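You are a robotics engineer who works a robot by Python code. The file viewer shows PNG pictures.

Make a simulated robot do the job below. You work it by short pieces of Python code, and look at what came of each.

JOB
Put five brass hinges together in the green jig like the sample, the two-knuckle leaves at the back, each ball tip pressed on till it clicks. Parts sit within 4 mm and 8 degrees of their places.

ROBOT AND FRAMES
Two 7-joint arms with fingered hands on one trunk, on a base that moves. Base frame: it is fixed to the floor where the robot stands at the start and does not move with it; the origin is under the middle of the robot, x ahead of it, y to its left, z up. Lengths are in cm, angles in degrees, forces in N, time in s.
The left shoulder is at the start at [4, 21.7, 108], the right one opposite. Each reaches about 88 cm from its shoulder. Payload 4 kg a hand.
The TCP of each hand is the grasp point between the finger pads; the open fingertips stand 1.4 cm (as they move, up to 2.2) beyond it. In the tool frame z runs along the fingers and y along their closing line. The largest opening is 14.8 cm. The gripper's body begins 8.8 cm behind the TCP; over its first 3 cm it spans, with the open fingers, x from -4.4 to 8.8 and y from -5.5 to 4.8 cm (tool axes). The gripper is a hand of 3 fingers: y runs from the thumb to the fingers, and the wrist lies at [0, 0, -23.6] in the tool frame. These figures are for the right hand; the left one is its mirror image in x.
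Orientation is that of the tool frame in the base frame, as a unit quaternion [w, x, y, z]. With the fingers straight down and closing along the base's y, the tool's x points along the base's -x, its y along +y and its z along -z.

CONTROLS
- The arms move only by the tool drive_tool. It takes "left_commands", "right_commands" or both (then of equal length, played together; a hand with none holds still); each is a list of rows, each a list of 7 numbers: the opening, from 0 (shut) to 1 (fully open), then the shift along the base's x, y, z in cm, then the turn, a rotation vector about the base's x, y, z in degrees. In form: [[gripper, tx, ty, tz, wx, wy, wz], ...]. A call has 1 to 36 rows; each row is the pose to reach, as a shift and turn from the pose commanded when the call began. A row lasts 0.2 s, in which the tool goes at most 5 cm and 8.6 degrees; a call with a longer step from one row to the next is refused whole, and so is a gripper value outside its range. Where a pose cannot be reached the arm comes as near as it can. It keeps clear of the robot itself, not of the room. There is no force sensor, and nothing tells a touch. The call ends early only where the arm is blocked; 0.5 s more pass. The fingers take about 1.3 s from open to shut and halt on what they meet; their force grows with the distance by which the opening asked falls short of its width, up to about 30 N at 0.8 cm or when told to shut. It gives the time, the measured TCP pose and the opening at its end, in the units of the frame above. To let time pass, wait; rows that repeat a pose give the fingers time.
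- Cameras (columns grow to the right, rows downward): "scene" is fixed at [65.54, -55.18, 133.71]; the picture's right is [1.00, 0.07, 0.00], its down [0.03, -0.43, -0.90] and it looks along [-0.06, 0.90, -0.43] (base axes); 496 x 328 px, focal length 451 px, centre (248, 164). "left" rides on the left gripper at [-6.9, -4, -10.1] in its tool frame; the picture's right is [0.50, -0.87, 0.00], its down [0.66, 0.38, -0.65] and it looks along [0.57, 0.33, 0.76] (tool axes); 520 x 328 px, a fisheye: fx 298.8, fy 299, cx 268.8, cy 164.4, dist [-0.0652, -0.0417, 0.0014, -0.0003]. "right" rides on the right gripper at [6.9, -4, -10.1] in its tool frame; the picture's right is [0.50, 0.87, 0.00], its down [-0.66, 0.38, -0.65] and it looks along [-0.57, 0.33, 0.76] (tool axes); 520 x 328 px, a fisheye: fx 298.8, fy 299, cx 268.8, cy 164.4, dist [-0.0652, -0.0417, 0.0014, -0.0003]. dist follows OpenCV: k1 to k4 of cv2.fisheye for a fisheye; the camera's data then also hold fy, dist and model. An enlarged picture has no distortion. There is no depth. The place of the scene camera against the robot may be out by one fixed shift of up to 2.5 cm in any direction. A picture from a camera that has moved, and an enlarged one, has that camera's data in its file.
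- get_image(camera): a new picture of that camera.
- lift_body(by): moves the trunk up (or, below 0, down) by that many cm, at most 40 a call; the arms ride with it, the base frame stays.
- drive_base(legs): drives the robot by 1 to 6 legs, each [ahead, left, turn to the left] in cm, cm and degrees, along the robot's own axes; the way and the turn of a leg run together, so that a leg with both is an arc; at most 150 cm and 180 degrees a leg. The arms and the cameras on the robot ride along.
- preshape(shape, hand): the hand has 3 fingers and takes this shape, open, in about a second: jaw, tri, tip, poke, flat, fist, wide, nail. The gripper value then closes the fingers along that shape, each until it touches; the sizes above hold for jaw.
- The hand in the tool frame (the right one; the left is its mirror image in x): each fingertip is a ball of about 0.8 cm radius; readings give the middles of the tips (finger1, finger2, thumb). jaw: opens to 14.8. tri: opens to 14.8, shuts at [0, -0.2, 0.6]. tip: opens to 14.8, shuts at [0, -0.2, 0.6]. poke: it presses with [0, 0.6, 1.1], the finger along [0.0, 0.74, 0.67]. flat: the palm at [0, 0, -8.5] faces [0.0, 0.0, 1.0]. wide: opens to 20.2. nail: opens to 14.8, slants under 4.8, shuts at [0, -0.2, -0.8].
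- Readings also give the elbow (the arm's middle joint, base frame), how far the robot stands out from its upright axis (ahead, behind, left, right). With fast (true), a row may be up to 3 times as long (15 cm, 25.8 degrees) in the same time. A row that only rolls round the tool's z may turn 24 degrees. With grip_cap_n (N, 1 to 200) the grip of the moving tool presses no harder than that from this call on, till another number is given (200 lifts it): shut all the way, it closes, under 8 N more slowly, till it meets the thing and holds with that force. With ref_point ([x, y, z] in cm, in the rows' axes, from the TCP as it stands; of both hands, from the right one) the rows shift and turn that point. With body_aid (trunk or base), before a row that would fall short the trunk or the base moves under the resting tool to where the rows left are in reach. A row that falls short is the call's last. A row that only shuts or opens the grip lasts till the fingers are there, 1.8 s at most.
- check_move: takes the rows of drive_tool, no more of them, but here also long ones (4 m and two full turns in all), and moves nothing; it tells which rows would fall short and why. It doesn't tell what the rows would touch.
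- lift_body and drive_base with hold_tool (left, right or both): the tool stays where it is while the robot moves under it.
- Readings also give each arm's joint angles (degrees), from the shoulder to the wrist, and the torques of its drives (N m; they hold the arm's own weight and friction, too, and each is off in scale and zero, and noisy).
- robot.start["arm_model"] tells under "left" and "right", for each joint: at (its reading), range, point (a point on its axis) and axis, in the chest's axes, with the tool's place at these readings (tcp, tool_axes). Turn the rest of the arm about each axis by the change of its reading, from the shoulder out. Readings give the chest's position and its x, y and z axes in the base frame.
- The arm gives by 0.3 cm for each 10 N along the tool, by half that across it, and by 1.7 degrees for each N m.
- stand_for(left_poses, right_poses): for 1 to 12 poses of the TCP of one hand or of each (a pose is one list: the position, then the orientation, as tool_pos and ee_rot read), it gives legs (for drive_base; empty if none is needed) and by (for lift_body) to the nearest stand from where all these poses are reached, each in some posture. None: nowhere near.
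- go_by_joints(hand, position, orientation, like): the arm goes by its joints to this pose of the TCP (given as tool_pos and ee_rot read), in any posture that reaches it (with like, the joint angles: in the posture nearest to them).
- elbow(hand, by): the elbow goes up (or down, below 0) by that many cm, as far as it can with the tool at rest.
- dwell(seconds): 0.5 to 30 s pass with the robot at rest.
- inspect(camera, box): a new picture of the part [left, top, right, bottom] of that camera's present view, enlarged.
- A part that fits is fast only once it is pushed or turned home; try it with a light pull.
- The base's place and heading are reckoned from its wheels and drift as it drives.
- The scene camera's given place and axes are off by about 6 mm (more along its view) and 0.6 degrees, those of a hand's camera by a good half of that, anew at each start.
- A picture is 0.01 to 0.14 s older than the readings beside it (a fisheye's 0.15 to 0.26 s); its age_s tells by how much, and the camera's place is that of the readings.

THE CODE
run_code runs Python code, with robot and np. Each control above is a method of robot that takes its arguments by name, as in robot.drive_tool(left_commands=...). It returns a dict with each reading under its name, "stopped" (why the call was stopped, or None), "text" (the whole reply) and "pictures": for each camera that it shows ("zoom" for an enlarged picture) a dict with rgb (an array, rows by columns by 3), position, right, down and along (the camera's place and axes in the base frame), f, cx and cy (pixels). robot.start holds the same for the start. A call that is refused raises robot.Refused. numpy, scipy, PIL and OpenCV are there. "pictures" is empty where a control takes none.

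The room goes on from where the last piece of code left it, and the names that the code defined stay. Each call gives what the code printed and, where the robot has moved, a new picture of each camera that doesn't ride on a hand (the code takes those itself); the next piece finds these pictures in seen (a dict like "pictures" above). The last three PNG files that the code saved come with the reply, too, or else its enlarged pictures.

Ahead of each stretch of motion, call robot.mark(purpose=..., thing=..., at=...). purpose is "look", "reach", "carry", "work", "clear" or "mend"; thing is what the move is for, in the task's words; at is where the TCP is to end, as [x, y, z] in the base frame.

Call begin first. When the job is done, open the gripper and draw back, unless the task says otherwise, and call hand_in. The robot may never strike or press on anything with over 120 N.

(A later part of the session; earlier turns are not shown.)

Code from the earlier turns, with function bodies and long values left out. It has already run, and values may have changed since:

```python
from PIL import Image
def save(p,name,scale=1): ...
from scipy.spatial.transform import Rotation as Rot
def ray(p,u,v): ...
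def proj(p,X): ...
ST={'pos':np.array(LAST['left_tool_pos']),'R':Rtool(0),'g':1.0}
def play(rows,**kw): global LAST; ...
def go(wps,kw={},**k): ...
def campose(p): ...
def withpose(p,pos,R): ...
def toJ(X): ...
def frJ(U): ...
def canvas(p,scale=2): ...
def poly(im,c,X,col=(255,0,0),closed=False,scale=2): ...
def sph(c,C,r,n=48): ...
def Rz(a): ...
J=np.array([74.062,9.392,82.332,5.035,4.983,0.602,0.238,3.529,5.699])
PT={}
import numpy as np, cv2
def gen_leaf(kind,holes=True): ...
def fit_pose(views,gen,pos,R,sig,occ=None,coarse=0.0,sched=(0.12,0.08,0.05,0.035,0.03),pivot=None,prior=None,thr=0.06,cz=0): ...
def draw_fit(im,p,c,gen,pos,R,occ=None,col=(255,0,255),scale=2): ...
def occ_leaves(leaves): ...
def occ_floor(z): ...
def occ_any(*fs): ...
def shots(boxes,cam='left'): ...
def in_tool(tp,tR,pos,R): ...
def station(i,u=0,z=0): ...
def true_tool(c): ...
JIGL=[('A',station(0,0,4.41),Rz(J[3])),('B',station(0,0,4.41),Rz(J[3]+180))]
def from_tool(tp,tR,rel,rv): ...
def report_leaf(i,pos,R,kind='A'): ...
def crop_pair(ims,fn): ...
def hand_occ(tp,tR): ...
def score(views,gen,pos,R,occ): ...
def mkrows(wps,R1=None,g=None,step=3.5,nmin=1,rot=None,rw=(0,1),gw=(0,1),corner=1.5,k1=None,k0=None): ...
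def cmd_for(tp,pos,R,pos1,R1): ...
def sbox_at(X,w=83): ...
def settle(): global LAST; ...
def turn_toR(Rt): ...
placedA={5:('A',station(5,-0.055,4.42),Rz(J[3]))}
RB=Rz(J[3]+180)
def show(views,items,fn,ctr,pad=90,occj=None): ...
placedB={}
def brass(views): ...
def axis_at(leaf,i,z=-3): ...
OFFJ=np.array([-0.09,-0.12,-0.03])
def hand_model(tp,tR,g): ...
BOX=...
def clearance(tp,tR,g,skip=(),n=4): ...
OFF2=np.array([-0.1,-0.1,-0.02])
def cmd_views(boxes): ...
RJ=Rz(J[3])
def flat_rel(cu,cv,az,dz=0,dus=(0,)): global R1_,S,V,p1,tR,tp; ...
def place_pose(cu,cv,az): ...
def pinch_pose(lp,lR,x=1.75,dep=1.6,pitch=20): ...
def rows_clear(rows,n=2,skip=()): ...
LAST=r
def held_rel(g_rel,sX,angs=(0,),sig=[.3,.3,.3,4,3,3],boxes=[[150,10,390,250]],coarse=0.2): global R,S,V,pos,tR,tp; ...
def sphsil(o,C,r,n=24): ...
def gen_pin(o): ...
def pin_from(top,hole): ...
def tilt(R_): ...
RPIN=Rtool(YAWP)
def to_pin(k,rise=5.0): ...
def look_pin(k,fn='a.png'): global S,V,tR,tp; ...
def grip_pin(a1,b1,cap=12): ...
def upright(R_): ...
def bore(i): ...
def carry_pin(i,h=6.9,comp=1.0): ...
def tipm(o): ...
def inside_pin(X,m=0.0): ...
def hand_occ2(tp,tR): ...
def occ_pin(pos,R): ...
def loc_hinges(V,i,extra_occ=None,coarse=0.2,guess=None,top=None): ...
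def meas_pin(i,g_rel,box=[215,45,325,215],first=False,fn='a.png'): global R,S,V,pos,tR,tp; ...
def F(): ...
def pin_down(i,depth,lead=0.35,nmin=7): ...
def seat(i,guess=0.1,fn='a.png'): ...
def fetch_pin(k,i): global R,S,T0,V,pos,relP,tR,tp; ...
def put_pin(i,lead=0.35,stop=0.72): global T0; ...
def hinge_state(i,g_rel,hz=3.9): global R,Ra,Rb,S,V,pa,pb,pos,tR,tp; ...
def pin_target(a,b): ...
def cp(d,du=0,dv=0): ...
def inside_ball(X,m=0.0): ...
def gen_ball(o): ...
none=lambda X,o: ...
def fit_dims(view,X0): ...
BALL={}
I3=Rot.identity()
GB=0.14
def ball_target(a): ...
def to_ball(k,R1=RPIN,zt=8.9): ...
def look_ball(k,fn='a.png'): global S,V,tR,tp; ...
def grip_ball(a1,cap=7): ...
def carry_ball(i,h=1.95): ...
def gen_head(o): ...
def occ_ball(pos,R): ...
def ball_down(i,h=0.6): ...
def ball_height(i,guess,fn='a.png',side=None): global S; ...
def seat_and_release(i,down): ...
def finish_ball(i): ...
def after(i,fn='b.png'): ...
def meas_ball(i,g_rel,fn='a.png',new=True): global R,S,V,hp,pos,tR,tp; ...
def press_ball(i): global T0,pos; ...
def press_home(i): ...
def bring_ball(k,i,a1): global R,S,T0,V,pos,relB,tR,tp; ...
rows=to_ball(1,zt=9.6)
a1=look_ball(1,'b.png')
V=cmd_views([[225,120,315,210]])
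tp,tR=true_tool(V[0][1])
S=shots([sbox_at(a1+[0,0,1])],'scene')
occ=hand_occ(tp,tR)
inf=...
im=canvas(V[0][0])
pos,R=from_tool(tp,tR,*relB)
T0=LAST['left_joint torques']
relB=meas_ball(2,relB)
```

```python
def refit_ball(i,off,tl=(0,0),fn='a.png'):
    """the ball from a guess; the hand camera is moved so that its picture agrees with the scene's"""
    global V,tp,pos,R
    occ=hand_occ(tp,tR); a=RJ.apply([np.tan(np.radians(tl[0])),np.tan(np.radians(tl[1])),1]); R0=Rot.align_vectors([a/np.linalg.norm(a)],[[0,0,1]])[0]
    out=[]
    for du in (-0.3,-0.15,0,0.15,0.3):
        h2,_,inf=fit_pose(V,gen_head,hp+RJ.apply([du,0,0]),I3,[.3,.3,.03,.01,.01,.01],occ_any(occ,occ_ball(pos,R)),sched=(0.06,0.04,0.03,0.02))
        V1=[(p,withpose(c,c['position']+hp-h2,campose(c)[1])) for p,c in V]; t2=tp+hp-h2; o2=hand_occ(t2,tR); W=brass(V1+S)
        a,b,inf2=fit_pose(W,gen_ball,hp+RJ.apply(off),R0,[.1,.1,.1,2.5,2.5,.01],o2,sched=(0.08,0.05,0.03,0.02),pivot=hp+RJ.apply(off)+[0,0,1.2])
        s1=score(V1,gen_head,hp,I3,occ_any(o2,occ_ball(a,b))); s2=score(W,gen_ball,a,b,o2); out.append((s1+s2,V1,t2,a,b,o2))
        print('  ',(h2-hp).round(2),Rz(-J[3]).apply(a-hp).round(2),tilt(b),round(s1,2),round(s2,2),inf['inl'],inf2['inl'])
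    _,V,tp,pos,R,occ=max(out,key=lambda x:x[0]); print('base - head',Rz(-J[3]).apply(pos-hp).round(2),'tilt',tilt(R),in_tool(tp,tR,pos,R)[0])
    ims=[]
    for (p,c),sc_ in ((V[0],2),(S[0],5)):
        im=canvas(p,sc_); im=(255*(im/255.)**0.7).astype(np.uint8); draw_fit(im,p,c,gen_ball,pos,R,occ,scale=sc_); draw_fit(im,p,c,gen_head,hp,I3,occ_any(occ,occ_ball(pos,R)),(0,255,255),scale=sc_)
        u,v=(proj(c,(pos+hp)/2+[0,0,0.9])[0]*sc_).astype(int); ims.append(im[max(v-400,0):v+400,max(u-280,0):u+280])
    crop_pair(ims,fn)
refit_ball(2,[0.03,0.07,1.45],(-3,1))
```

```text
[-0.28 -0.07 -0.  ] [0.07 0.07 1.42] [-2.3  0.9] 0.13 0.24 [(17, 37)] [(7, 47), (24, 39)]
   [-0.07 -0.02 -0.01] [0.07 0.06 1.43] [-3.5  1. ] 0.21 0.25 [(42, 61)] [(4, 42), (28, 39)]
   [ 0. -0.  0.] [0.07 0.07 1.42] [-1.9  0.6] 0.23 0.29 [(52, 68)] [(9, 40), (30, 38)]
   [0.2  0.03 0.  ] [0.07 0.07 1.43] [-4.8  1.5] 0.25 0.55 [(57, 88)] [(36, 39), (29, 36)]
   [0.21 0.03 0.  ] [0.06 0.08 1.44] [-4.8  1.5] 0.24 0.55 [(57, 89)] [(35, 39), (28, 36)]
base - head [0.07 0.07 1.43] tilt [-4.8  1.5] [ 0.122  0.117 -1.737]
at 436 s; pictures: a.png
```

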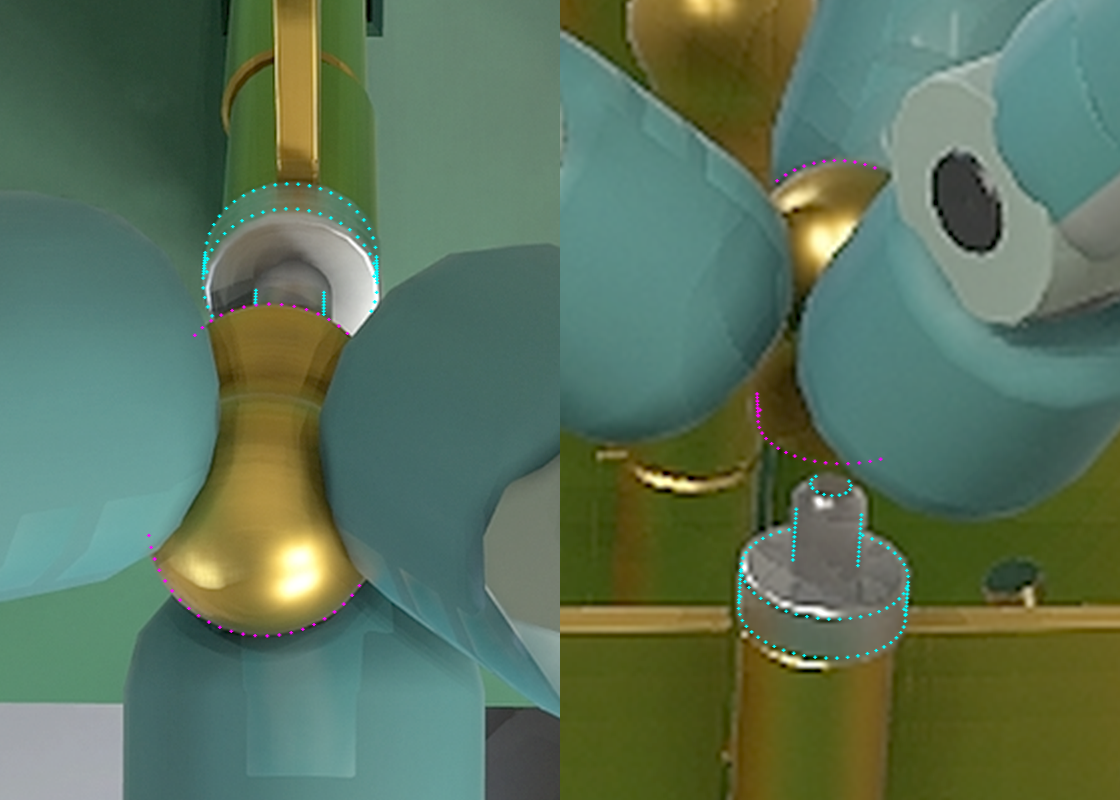

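```python
def press_ball(i,depth=1.85,corr=None):
    global T0
    T0=LAST['left_joint torques']; p0=pos+RJ.apply([-0.02,0,0])
    D=I3 if corr is None else Rot.from_rotvec(np.radians(RJ.apply([corr[1],-corr[0],0])))
    def cp(h): return cmd_for(tp,p0,R,hp+[0,0,h],D*R)[0]
    robot.mark(purpose='carry',thing='ball tip',at=cp(0.35).tolist())
    go([cp(1.22),cp(0.6)],R1=D*ST['R'],rw=(0,0.5),nmin=6,corner=0.1,k0=3,k1=2.5); f=F(); print('on the stud',f)
    if np.linalg.norm(f)>2.8: print('not on'); ball_height(i,0.8,side=True); return
    robot.mark(purpose='work',thing='ball tip',at=(ST['pos']+[0,0,-0.8]).tolist())
    go([ST['pos']+[0,0,-depth]],nmin=6,kw=dict(grip_cap_n=20)); f=F(); print('press',f,LAST['left_fingertips'])
    go([ST['pos']+[0,0,1.45]],nmin=5); settle(); print('pull',F(),LAST['left_fingertips']); ball_height(i,0.7,side=True)
press_ball(2,depth=2.05,corr=(-2.5,1.0))
```

```text
t=437.2 stop=None cmd=[73.16 19.08 88.96] read-cmd=[-0.24 -0.02  0.04] rot=[-0.19 -0.23  0.11] w=0.61 q=[ 100   45  -94  123 -115  109  -13]
on the stud [-0.1  0.2  0.9]
t=438.7 stop=None cmd=[73.16 19.08 86.91] read-cmd=[-0.04 -0.04  0.73] rot=[-0.12 -0.45  0.21] w=0.68 q=[  98   45  -94  122 -117  108  -12]
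press [ 5.   1.2 16.3] [[-0.91, 0.59, 0.58], [0.45, -0.19, 0.26], [-0.02, -0.24, 0.16]]
t=440.2 stop=None cmd=[73.16 19.08 88.36] read-cmd=[-0.25  0.06  0.19] rot=[-0.19  0.13  0.11] w=0.36 q=[  99   45  -94  123 -116  109  -12]
pull [ 2.3 -0.6 -0. ] [[-0.13, 0.65, 0.52], [0.83, -0.27, 0.47], [-0.07, -0.18, 0.42]]
Traceback (most recent call last):
  File "code178", line 12, in <module>
    press_ball(2,depth=2.05,corr=(-2.5,1.0))
    ~~~~~~~~~~^^^^^^^^^^^^^^^^^^^^^^^^^^^^^^
  File "code178", line 11, in press_ball
    go([ST['pos']+[0,0,1.45]],nmin=5); settle(); print('pull',F(),LAST['left_fingertips']); ball_height(i,0.7,side=True)
                                                                                            ~~~~~~~~~~~^^^^^^^^^^^^^^^^^
  File "code157", line 7, in ball_height
    cands=[fit_pose(W,gen_ball,hp+[0,0,guess+dz],I3,[.2,.005,.3,.01,2,.01],occ,sched=(0.08,0.05,0.03,0.02),pivot=hp+[0,0,guess+1.2]) for dz in (-0.2,0,0.2,0.4)]
           ~~~~~~~~^^^^^^^^^^^^^^^^^^^^^^^^^^^^^^^^^^^^^^^^^^^^^^^^^^^^^^^^^^^^^^^^^^^^^^^^^^^^^^^^^^^^^^^^^^^^^^^^^^^^^^^^^^^^^^^^^
ValueError: need at least one array to concatenate
at 441 s; pictures: scene, 792_zoom.png
```

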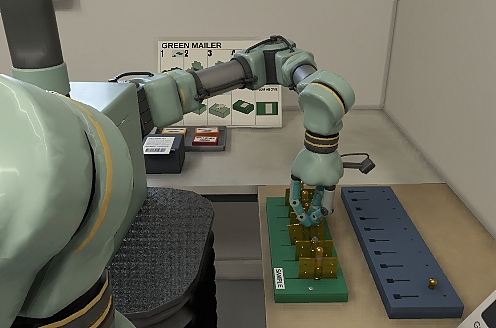

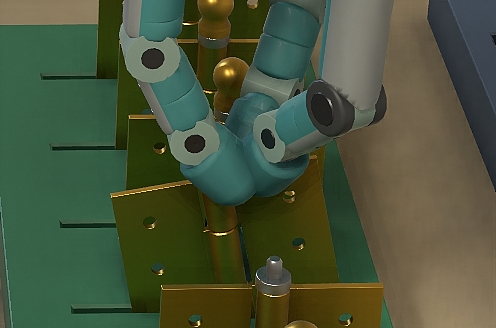

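```python
S=shots([sbox_at(station(2,-0.5,3.5))],'scene'); save(S[0][0],'a.png',2.5)
V=shots([[190,50,350,250]]); save(V[0][0],'b.png',2)
r=robot.get_image(camera='left'); save(r['pictures']['left'],'c.png',2); print(LAST['text'])
```

```text
time: 440.8
left_tool_pos: [72.97, 19.18, 88.51]
left_ee_rot: [-0.021, -0.301, 0.953, 0.011]
left_grip_width: 0.0
left_shape: jaw
left_fingertips: [[-0.13, 0.65, 0.52], [0.83, -0.27, 0.47], [-0.07, -0.18, 0.42]]
left_joint angles: [99.4, 44.7, -94.0, 122.5, -115.6, 109.0, -12.6]
left_joint torques: [14.19, -0.26, 6.12, -0.1, 0.49, 0.38, 0.02]
left_elbow: [64.84, 45.35, 112.46]
right_tool_pos: [55.08, -38.54, 102.81]
right_ee_rot: [-0.002, 0.0, 1.0, 0.0]
right_grip_width: 14.77
right_shape: jaw
right_fingertips: [[7.1, 4.1, 0.62], [-7.1, 4.12, 0.65], [-0.01, -8.18, 0.62]]
right_joint angles: [133.9, 86.6, -87.5, 136.3, -125.5, 163.8, 75.7]
right_joint torques: [4.02, -9.58, 4.46, -3.09, -0.08, 0.12, 0.13]
right_elbow: [40.79, -57.84, 111.98]
trunk travel left (down, up): [-24.8, 25.8]
robot x, y, heading: [33.22, -0.07, -0.1]
stands out: [51.3, 27.6, 51.7, 64.8]
chest position: [33.53, 0.15, 108.06]
chest axes: [[1.0, 0.0018, -0.0035], [-0.0018, 1.0, 0.0008], [0.0035, -0.0008, 1.0]]
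at 441 s; pictures: a.png, b.png, c.png
```

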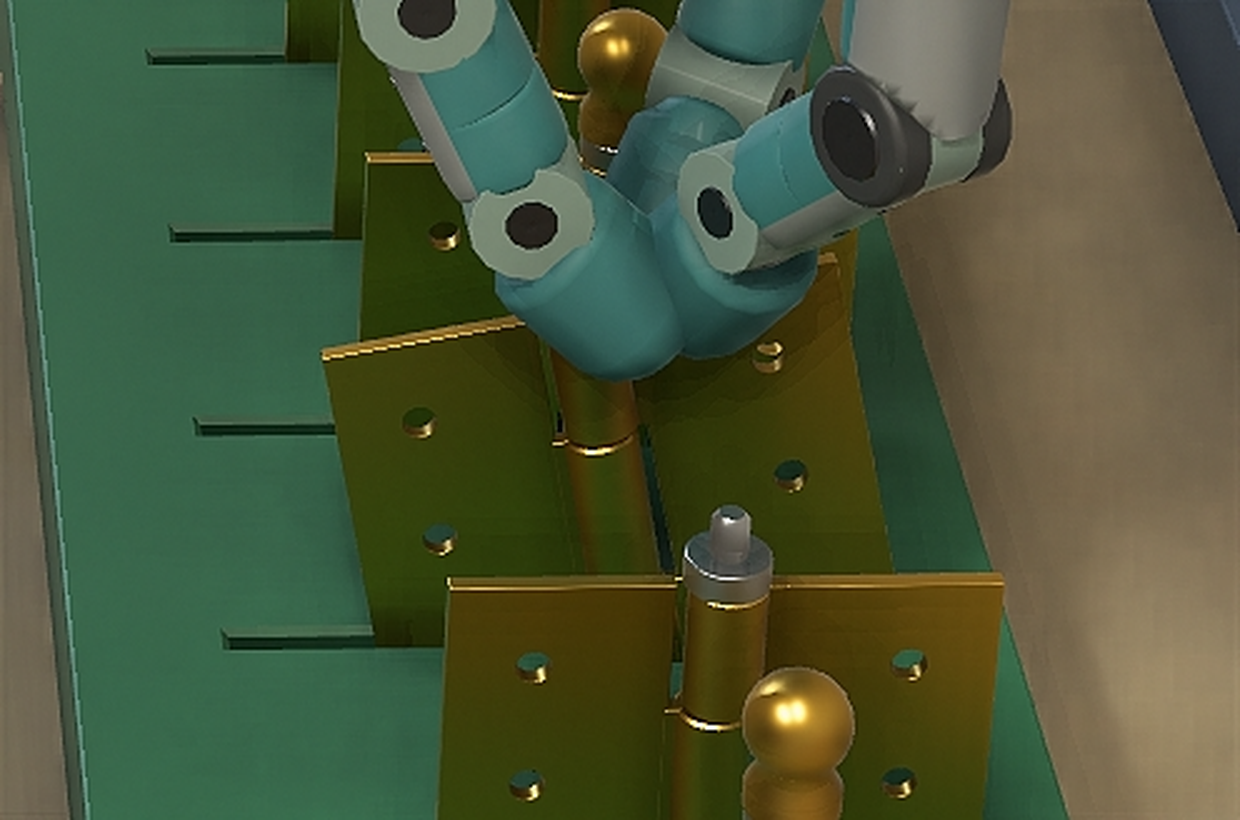

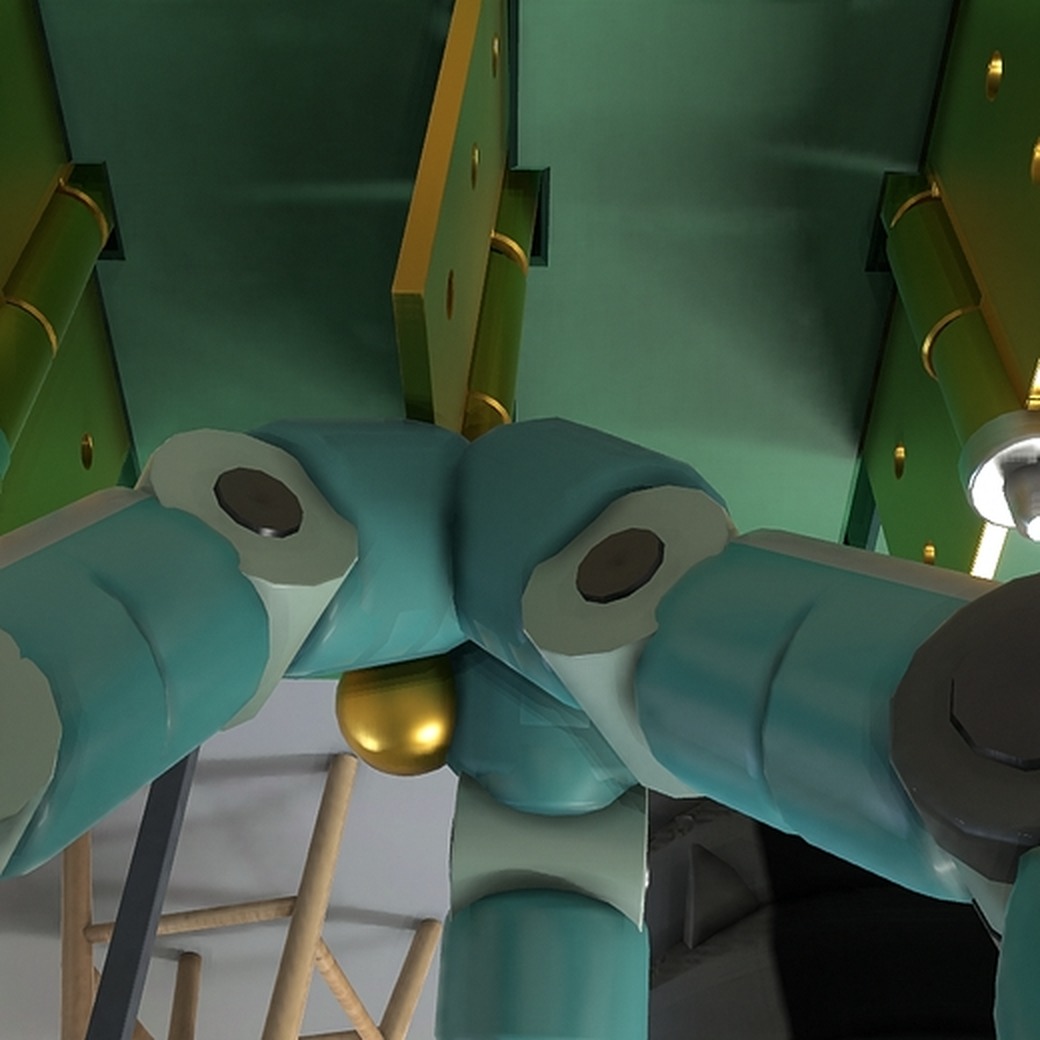

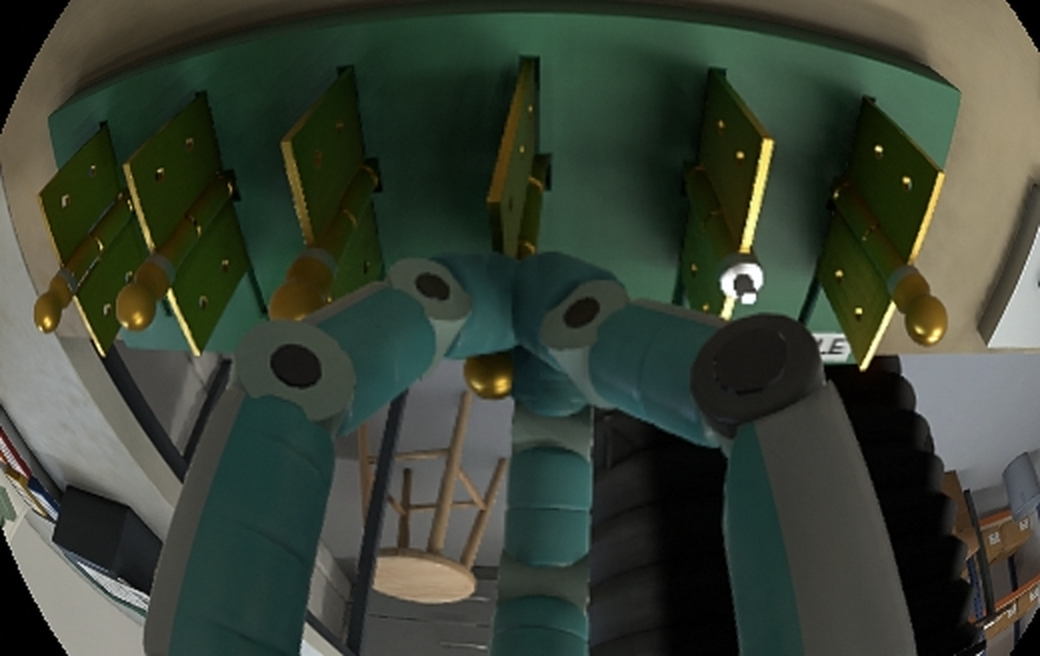

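```python
V=cmd_views([[190,50,350,250]]); tp,tR=true_tool(V[0][1]); occ=occ_any(hand_occ2(tp,tR),occ_floor(J[2]),occ_leaves(JIGL+[placedA[1],placedB[1]]))
res={}
for kind,Rl in (('A',Rz(J[3])),('B',RB)):
    cands=[]
    for ang in (-9,-11,-13):
        D=Rot.from_rotvec(np.radians(RJ.apply([-3,ang,0]))); pv=station(2,-3.0,-1.58)
        cands.append(fit_pose(brass(S+V),gen_leaf(kind),pv+D.apply(station(2,0.3,4.42)-pv),D*Rl,[.3,.1,.3,2,2,2],occ,coarse=0.3,cz=0.3,pivot=station(2,0,2)))
    a,b,inf=max(cands,key=lambda c_:score(brass(S+V),gen_leaf(kind),c_[0],c_[1],occ)); print(kind,inf['inl'],end=' '); report_leaf(2,a,b,kind); res[kind]=(a,b)
a,b=res['A']; C=a+b.apply([0,0,0.35+1.22]); print('ball by the hinge axis',axis_at((0,C,I3),2,0).round(2))
o,d=ray(V[0][1],397/2,717/2); X=o+d*((C-o)@d)/(d@d); print('ball on the ray',axis_at((0,X,I3),2,0).round(2))
print('tips',(toJ(tp+tR.apply(LAST['left_fingertips']))-[0,2*J[4],0]).round(2),'tcp',(toJ(tp)-[0,2*J[4],0]).round(2))
show(S+V,[(gen_leaf(k),*res[k],occ,c_) for k,c_ in (('A',(0,255,255)),('B',(255,0,255)))],'a.png',station(2,0,0)+RJ.apply([[-4.5,0,4.5],[3.5,0,6.5],[0,0,0]]),pad=150)
```

```text
A [(88, 106), (101, 160)] top [-1.188  0.332  4.91 ] bottom knuckle [ 0.092 -0.165 -0.93 ] bottom outer [ 3.419 -0.081 -0.208] tilt [ -4.89 -12.3    0.91]
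B [(171, 205), (27, 98)] top [-1.189  0.266  4.92 ] bottom knuckle [-0.028  0.108 -0.965] bottom outer [-3.366  0.211 -1.626] tilt [ -1.33 -11.18  -1.88]
ball by the hinge axis [-1.52  0.46  6.44]
ball on the ray [-1.58  0.61  6.52]
tips [[-0.33  0.38  5.68]
 [-0.69 -0.9   5.73]
 [ 0.04 -0.37  5.75]] tcp [-0.09 -0.26  6.18]
at 441 s; pictures: a.png
```

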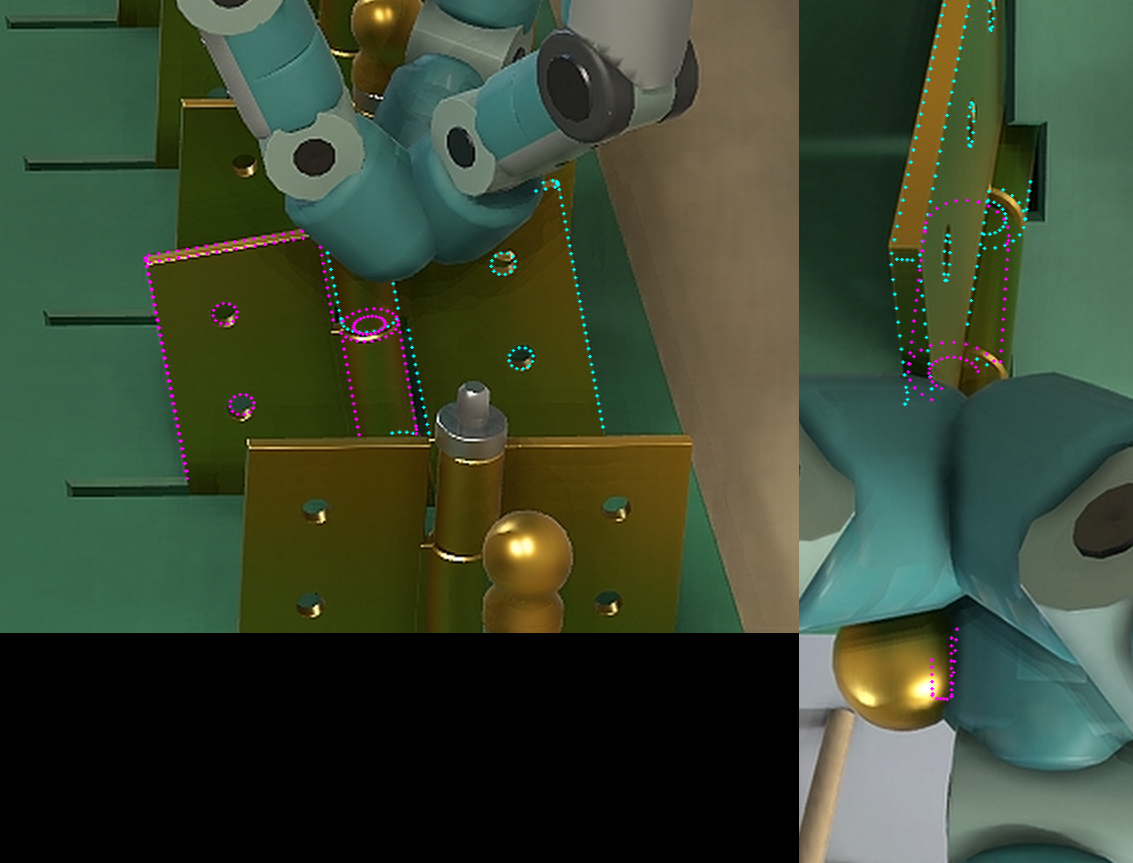

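```python
P1=ST['pos']+RJ.apply([1.65,-1.15,0.05])
robot.mark(purpose='mend',thing='hinge 2',at=P1.tolist())
go([ST['pos']+RJ.apply([0.35,-0.55,0.02]),P1],nmin=10,corner=0.3); settle(); print(F(),LAST['left_fingertips'])
S=shots([sbox_at(station(2,0,3.5))],'scene'); save(S[0][0],'a.png',2.5)
V=shots([[190,50,350,250]]); save(V[0][0],'b.png',1.5)
```

```text
t=443.2 stop=None cmd=[74.91 18.08 88.41] read-cmd=[-0.3   0.12  0.17] rot=[-0.3  0.1  0. ] w=0.0 q=[  99   42  -94  119 -116  109  -14]
[ 0.1 -0.1 -1.3] [[-0.01, 0.6, 0.39], [0.83, -0.27, 0.47], [-0.07, -0.18, 0.42]]
at 444 s; pictures: scene, a.png, b.png
```

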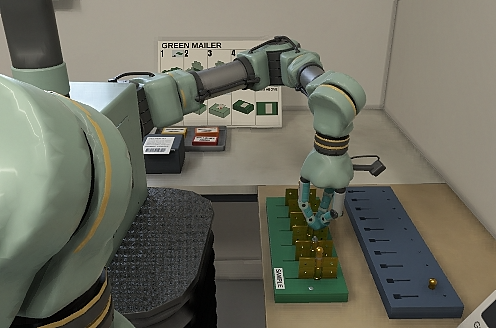

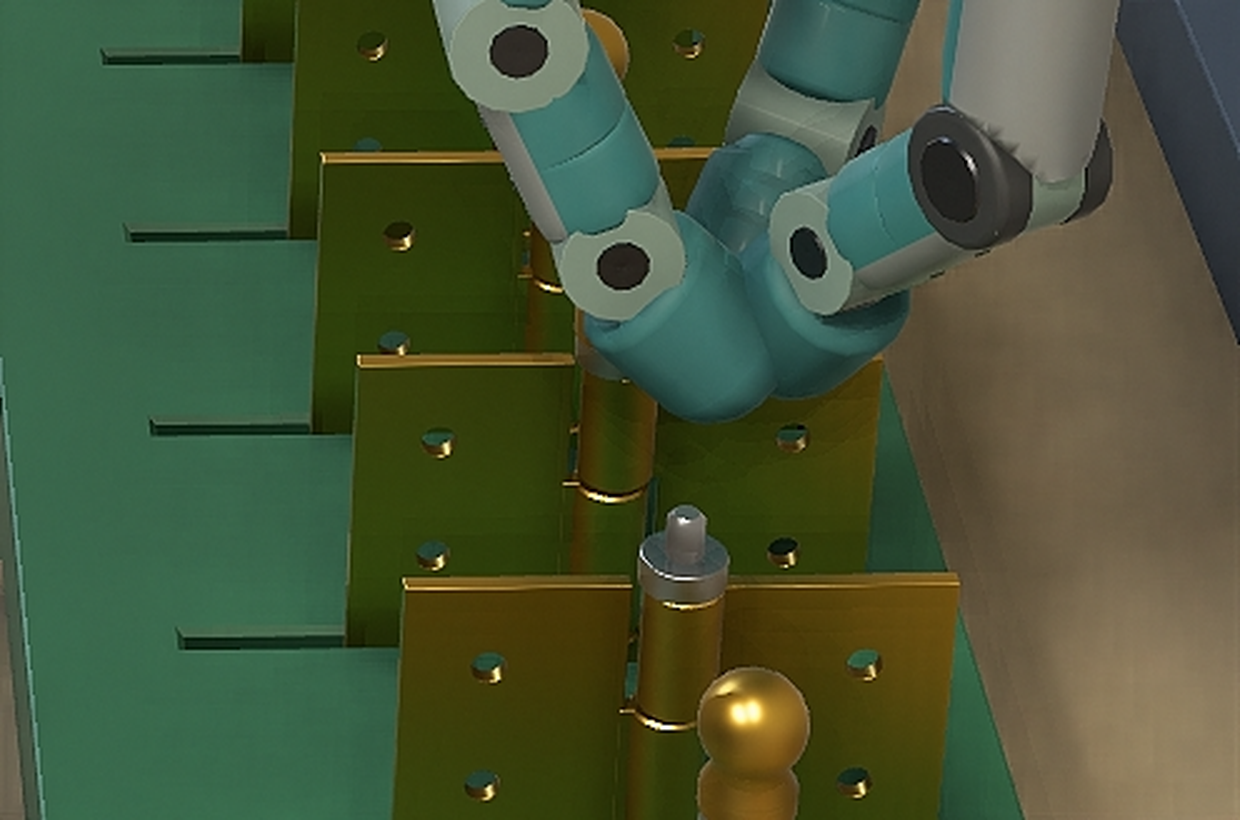

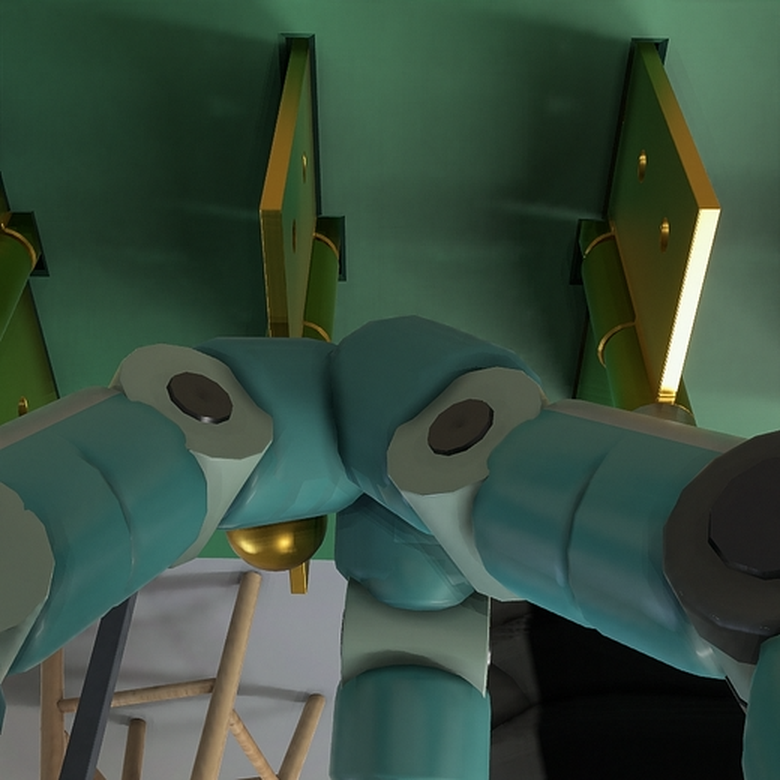

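```python
C2=station(2,0,4.77); T=ball_target(C2)-OFFJ; H=T+[0,0,2.0]; P0=ST['pos'].copy()
robot.mark(purpose='mend',thing='ball tip',at=T.tolist())
rows=mkrows([P0+RJ.apply([0.3,-0.25,0.5]),[P0[0]+0.3,P0[1]-0.25,H[2]+0.2],H],rot=turn_toR(RPIN),g=0.16,gw=(0.5,0.8),rw=(0.4,1),corner=[0.3,0.8],nmin=9)
print(np.round(rows,2)[:,:4].tolist())
play(rows,grip_cap_n=7); settle(); print(LAST['left_fingertips'])
after(2,'c.png')
BALL['s2']=station(2,0,4.77)
def look_placed(i,fn='a.png'):
    global V,S,tp,tR
    V=cmd_views([[205,85,335,215]]); tp,tR=true_tool(V[0][1]); occ=hand_occ2(tp,tR); S=shots([sbox_at(station(i,0,6))],'scene')
    a,b,inf=fit_pose(brass(S),gen_ball,station(i,0,4.77),I3,[.2,.005,.2,.01,2,.01],occ,coarse=0.2,cz=0.2,sched=(0.08,0.05,0.03,0.02),pivot=station(i,0,6)); print('scene',axis_at((0,a,b),i,0).round(2),tilt(b),inf['inl'])
    a1,b1,inf=fit_pose(brass(V),gen_ball,a,I3,[.3,.3,.02,.01,.01,.01],occ,coarse=0.35,sched=(0.08,0.05,0.03,0.03),pivot=a); print('hand',axis_at((0,a1,b),i,0).round(2),inf['inl'])
    im=canvas(V[0][0]); draw_fit(im,*V[0],gen_ball,a1,b1,occ); im2=canvas(S[0][0],4); draw_fit(im2,*S[0],gen_ball,a,b,occ,scale=4)
    crop_pair([cv2.resize(im,(656,656),interpolation=cv2.INTER_AREA),im2[330:986,660:1320]],fn); return a1
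a1=look_placed(2)
```

```text
[[0.0, 0.04, -0.03, 0.06], [0.0, 0.25, -0.18, 0.43], [0.0, 0.31, -0.23, 1.23], [0.0, 0.2, -0.17, 2.1], [0.03, -0.45, 0.33, 2.33], [0.09, -1.07, 0.8, 2.26], [0.15, -1.48, 1.12, 2.22], [0.16, -1.66, 1.26, 2.2], [0.16, -1.69, 1.28, 2.2]]
t=445.9 stop=None cmd=[73.22 19.37 90.61] read-cmd=[-0.13 -0.04  0.03] rot=[-0.11 -0.03 -0.04] w=2.31 q=[ 102   46  -93  124 -115  110  -12]
[[-1.66, 1.11, 0.53], [1.68, 0.98, 0.56], [0.01, -1.98, 0.64]]
A [(130, 182)] top [-5.600e-02  3.000e-03  4.363e+00] bottom knuckle [-0.049  0.011 -1.637] bottom outer [ 3.356  0.03  -1.633] tilt [ 0.07 -0.06  0.34]
B [(148, 182)] top [-0.102  0.012  4.366] bottom knuckle [-0.055  0.002 -1.634] bottom outer [-3.46   0.018 -1.66 ] tilt [-0.09 -0.44 -0.26]
ball 2 [-0.08  0.01  4.77] [-1.1  0.1] [(86, 90)]
scene [-0.08  0.01  4.77] [-1.3  0.1] [(85, 90)]
hand [-0.26 -0.15  4.78] [(45, 85)]
at 446 s; pictures: scene, c.png, a.png
```

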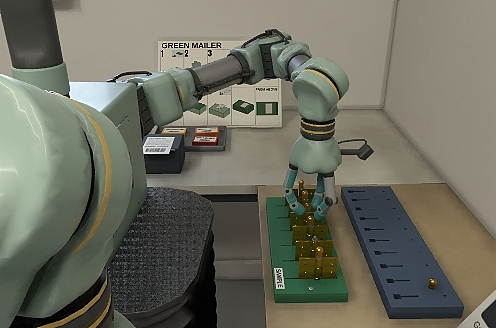

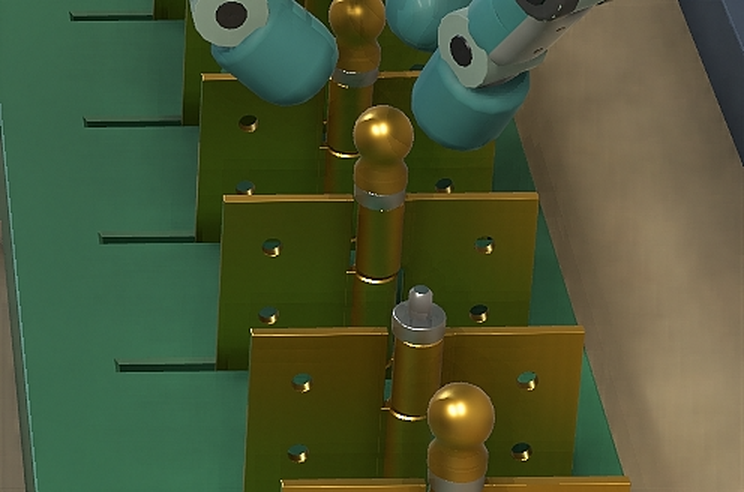

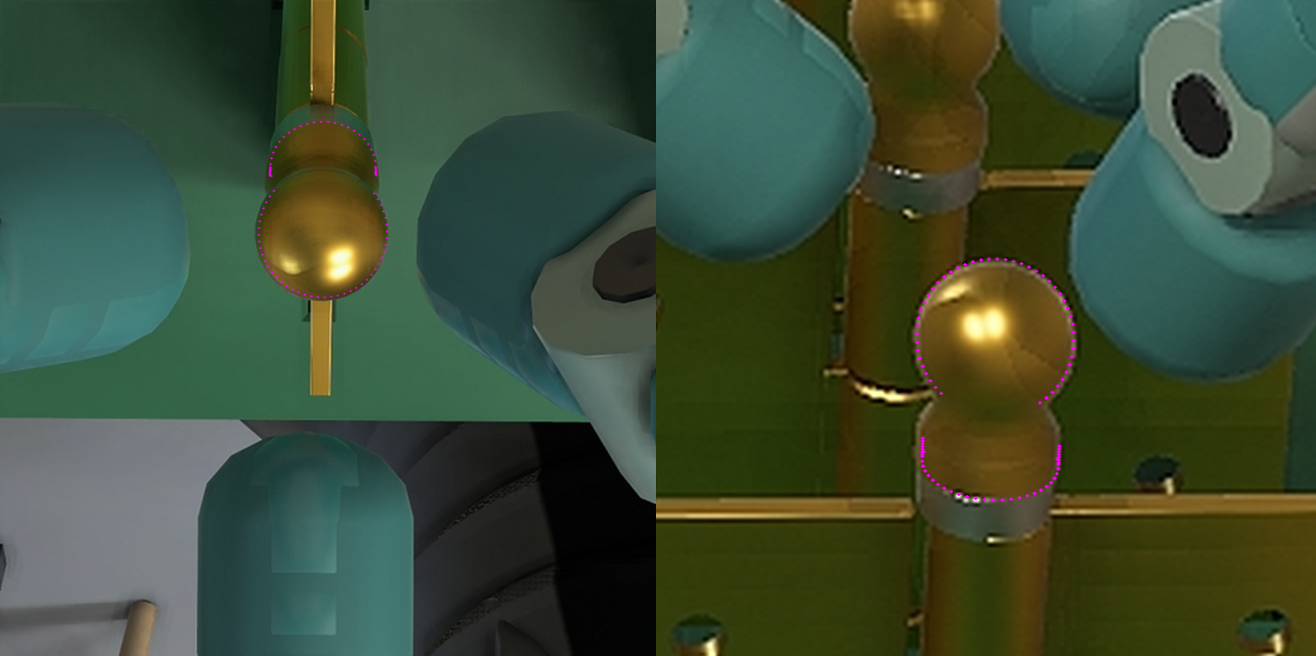

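```python
hp=station(2,-0.08,4.42)
robot.mark(purpose='work',thing='ball tip',at=ball_target(a1).tolist())
grip_ball(a1+RJ.apply([0.05,0,0]),cap=7); T0=LAST['left_joint torques']
go([ST['pos']+[0,0,0.5]],nmin=3); settle(); print(F(),LAST['left_fingertips']); ball_height(2,0.8,side=True)
```

```text
t=448.8 stop=None cmd=[73.03 19.18 88.61] read-cmd=[-0.02  0.17  0.12] rot=[-0.03  0.11 -0.04] w=0.8 q=[ 100   46  -93  125 -117  108  -11]
[[-1.0, 0.63, 0.62], [0.98, 0.64, 0.59], [0.06, -1.17, 0.66]] 0.84
t=450.2 stop=None cmd=[73.03 19.18 89.11] read-cmd=[-0.21  0.07  0.07] rot=[-0.03  0.11 -0.04] w=0.8 q=[ 100   46  -93  125 -117  108  -11]
[ 0.2  0.2 -0.2] [[-1.0, 0.63, 0.62], [0.98, 0.64, 0.59], [0.06, -1.17, 0.66]]
ball base [-0.14  0.01  5.3 ] over head 0.88 [-1.5  0.1] [(36, 40)]
at 451 s; pictures: scene, a.png
```

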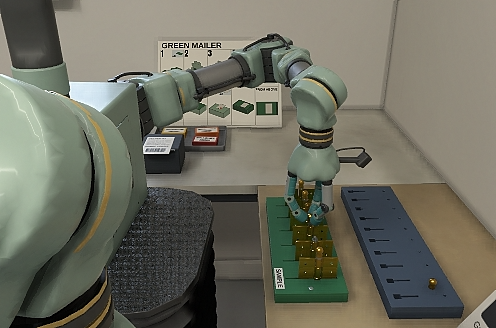

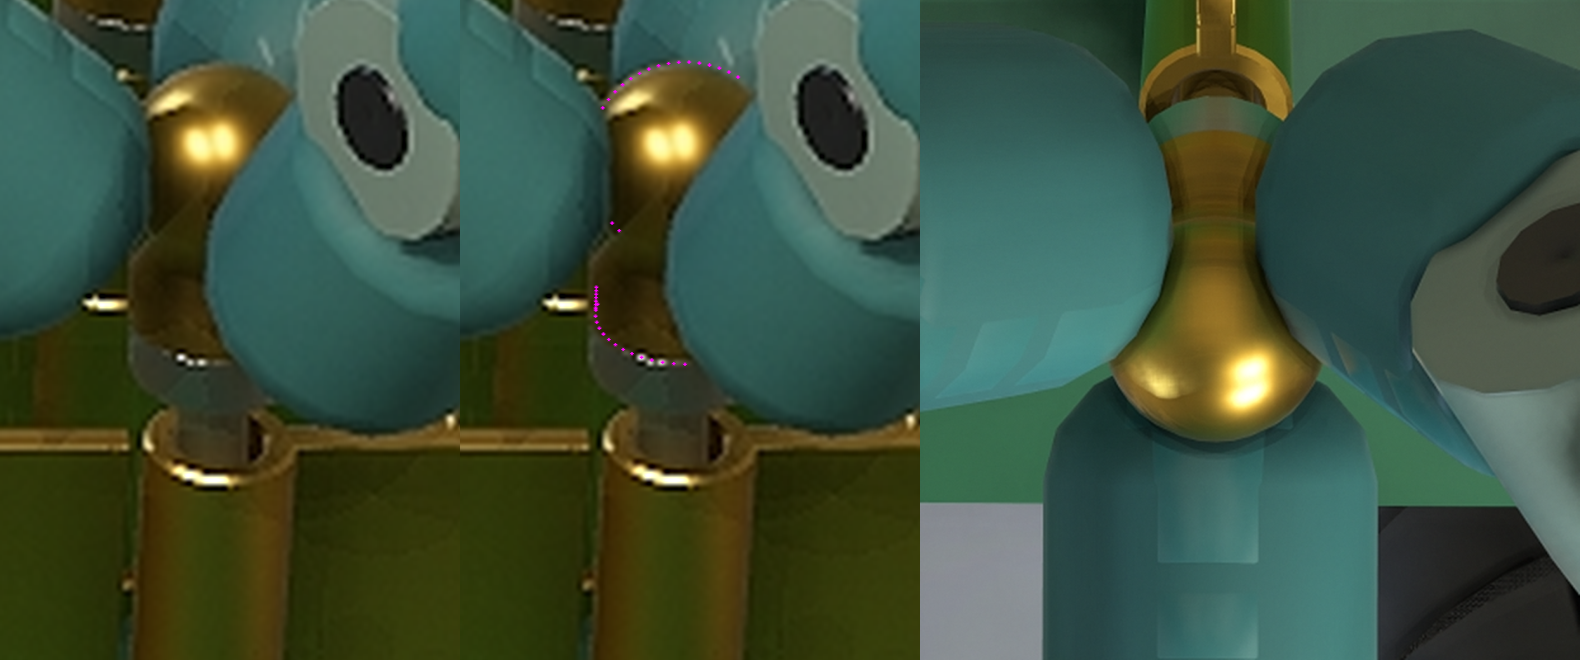

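```python
rows=mkrows([ST['pos']+[0,0,-0.48]],nmin=3); rows.append([0.18]+rows[-1][1:])
robot.mark(purpose='clear',thing='ball tip',at=(ST['pos']+[0,0,3]).tolist())
play(rows); print(F(),LAST['left_fingertips']); BOX['k2']=([-0.63,2*J[4]-0.63,0],[0.63,2*J[4]+0.63,6.65])
Z=shots([[376,218,496,328]],'scene'); im=canvas(Z[0][0],2); c=Z[0][1]
T=ball_target(BALL[0]); print(T)
for s_ in hand_model(T,RPIN,GB)[::2]: poly(im,c,sph(c,s_[:3],s_[3]),closed=True)
Image.fromarray(im).save('a.png')
r=robot.get_image(camera='right'); save(r['pictures']['right'],'b.png',2)
r=robot.get_image(camera='left'); save(r['pictures']['left'],'c.png',2)
print([k for k in PT if not k[0] in 'phb'][:60])
```

```text
t=452.4 stop=None cmd=[73.03 19.18 88.63] read-cmd=[-0.21  0.09  0.06] rot=[-0.03  0.11 -0.04] w=2.46 q=[ 100   46  -93  125 -117  108  -10]
[-0. -0. -0.] [[-1.78, 1.0, 0.62], [1.84, 1.11, 0.59], [0.02, -2.08, 0.61]]
[93.37931921  7.56945167 84.31495446]
['c0', 'c1', 'c2', 'c3', 'c5', 'c6', 'c7', 'c8', 'c9', 'g0', 'g2', 'k0', 'k1', 'k2', 'k3', 'k4', 'k5', 'k6', 'k7', 'k8', 'k9', 'lab++', 'lab+-', 'lab-+', 'lab--', 'm1', 'm2', 'm6', 'm7', 'm9', 'sA', 'sB', 'screwF', 'screwN']
at 452 s; pictures: scene, a.png, b.png, c.png
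```

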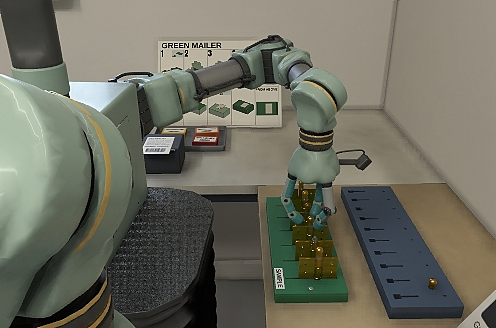

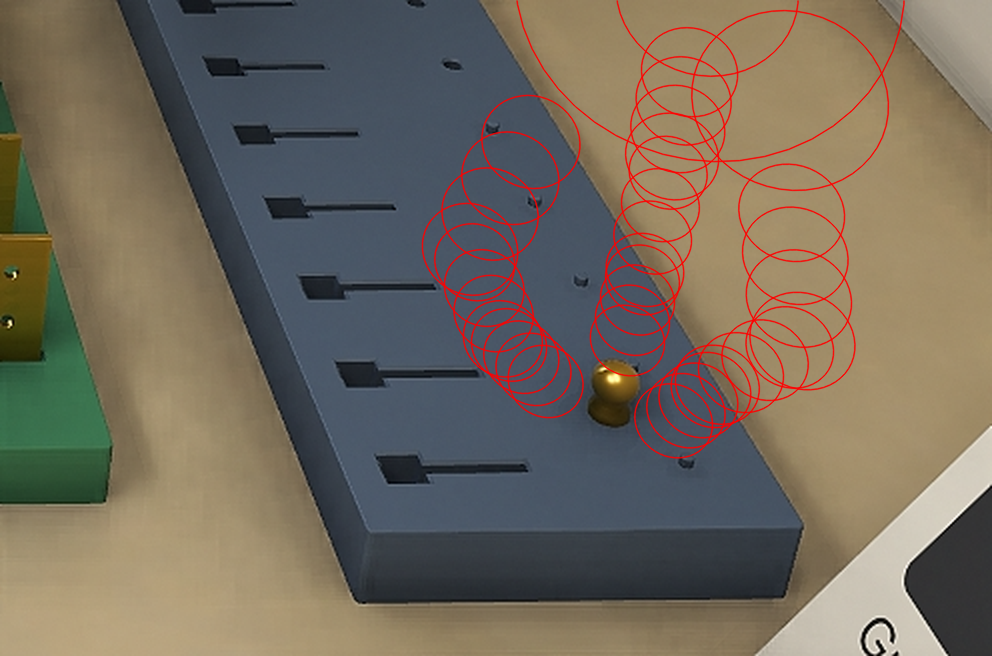

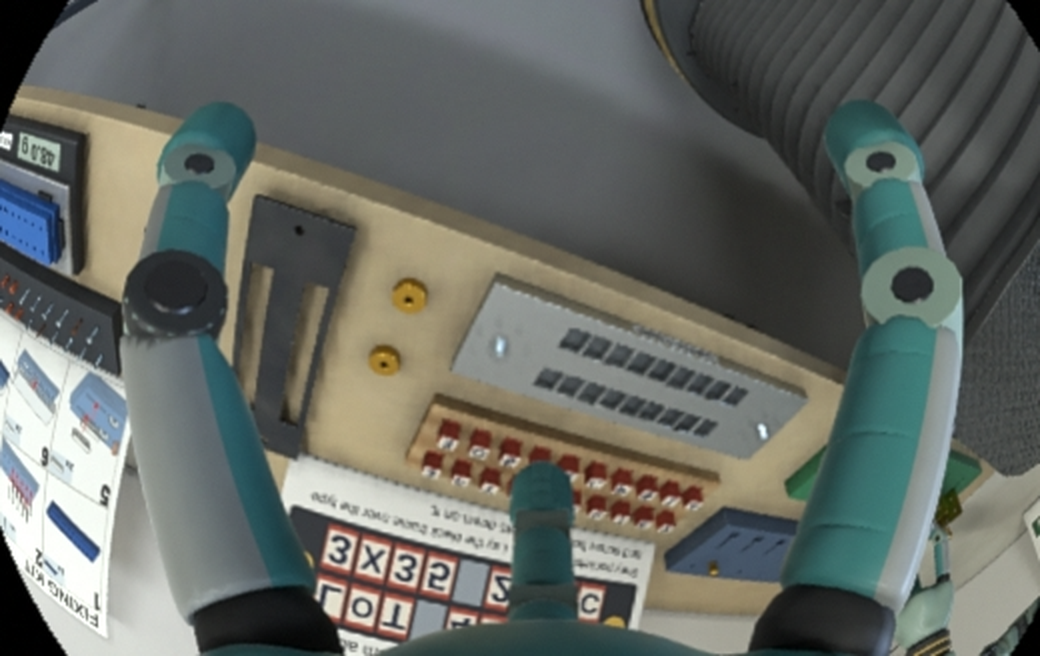

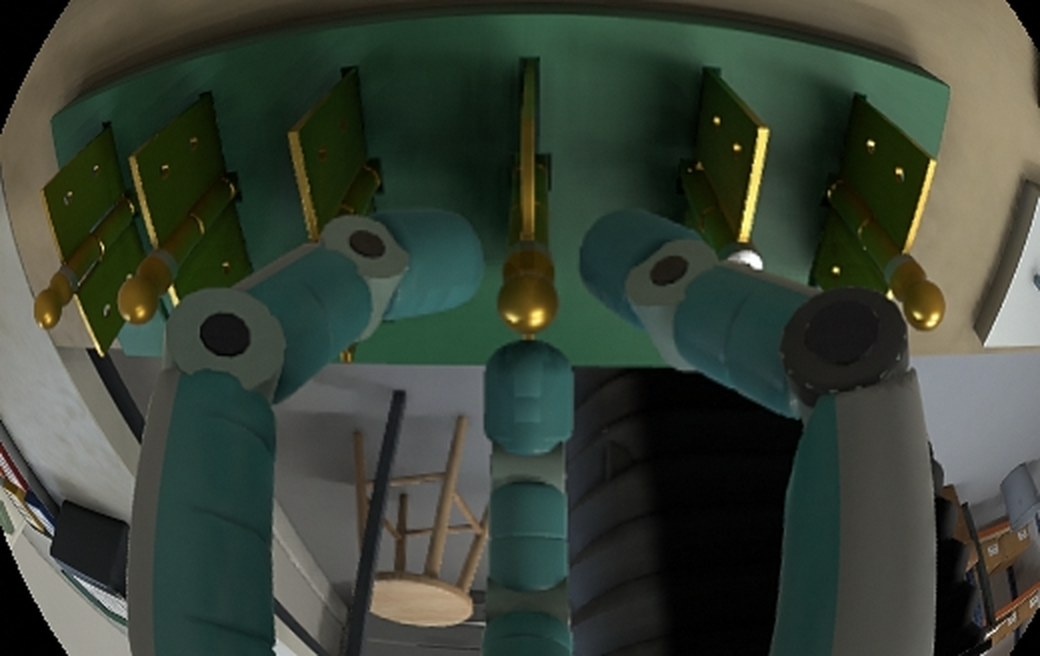

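```python
rows=to_ball(0,zt=9.7); print([clearance(ST['pos']+OFF2+r_[1:4],Rot.from_rotvec(np.radians(r_[4:]))*ST['R'],r_[0],n=1)[0] for r_ in rows]); print(robot.check_move(left_commands=rows)['text'][:100])
play(rows); settle(); a1=look_ball(0,'b.png'); after(2,'c.png')
```

```text
[('k2', 0.26), ('k2', 0.82), ('k2', 1.76), ('k2', 3.06), ('h1', 4.03), ('h1', 5.63), ('h0', 7.37), ('ball0', 6.22), ('ball0', 5.52), ('ball0', 3.38), ('ball0', 1.56), ('ball0', 0.83), ('ball0', 0.73)]
every row is in reach
left fingertips at the last pose, as now bent (base frame): [[94.1, 9.6, 85.8]
t=455.3 stop=None cmd=[93.48  7.67 86.33] read-cmd=[-0.23 -0.03 -0.  ] rot=[-0.03  0.11 -0.15] w=2.04 q=[  96   14  -99   66 -114  104  -36]
ball in hand view [19.01 -3.54  0.52] [-0.12 -0.15  0.02 -0.   -0.    0.  ] [(51, 85)]
A [(118, 166)] top [-0.075  0.006  4.359] bottom knuckle [-0.078  0.022 -1.64 ] bottom outer [ 3.327  0.049 -1.642] tilt [0.15 0.02 0.45]
B [(143, 181)] top [-0.092  0.009  4.366] bottom knuckle [-0.054  0.004 -1.634] bottom outer [-3.459  0.022 -1.655] tilt [-0.05 -0.36 -0.3 ]
ball 2 [-0.15  0.01  4.75] [ 1.3 -0.1] [(85, 90)]
at 456 s; pictures: scene, b.png, c.png
```

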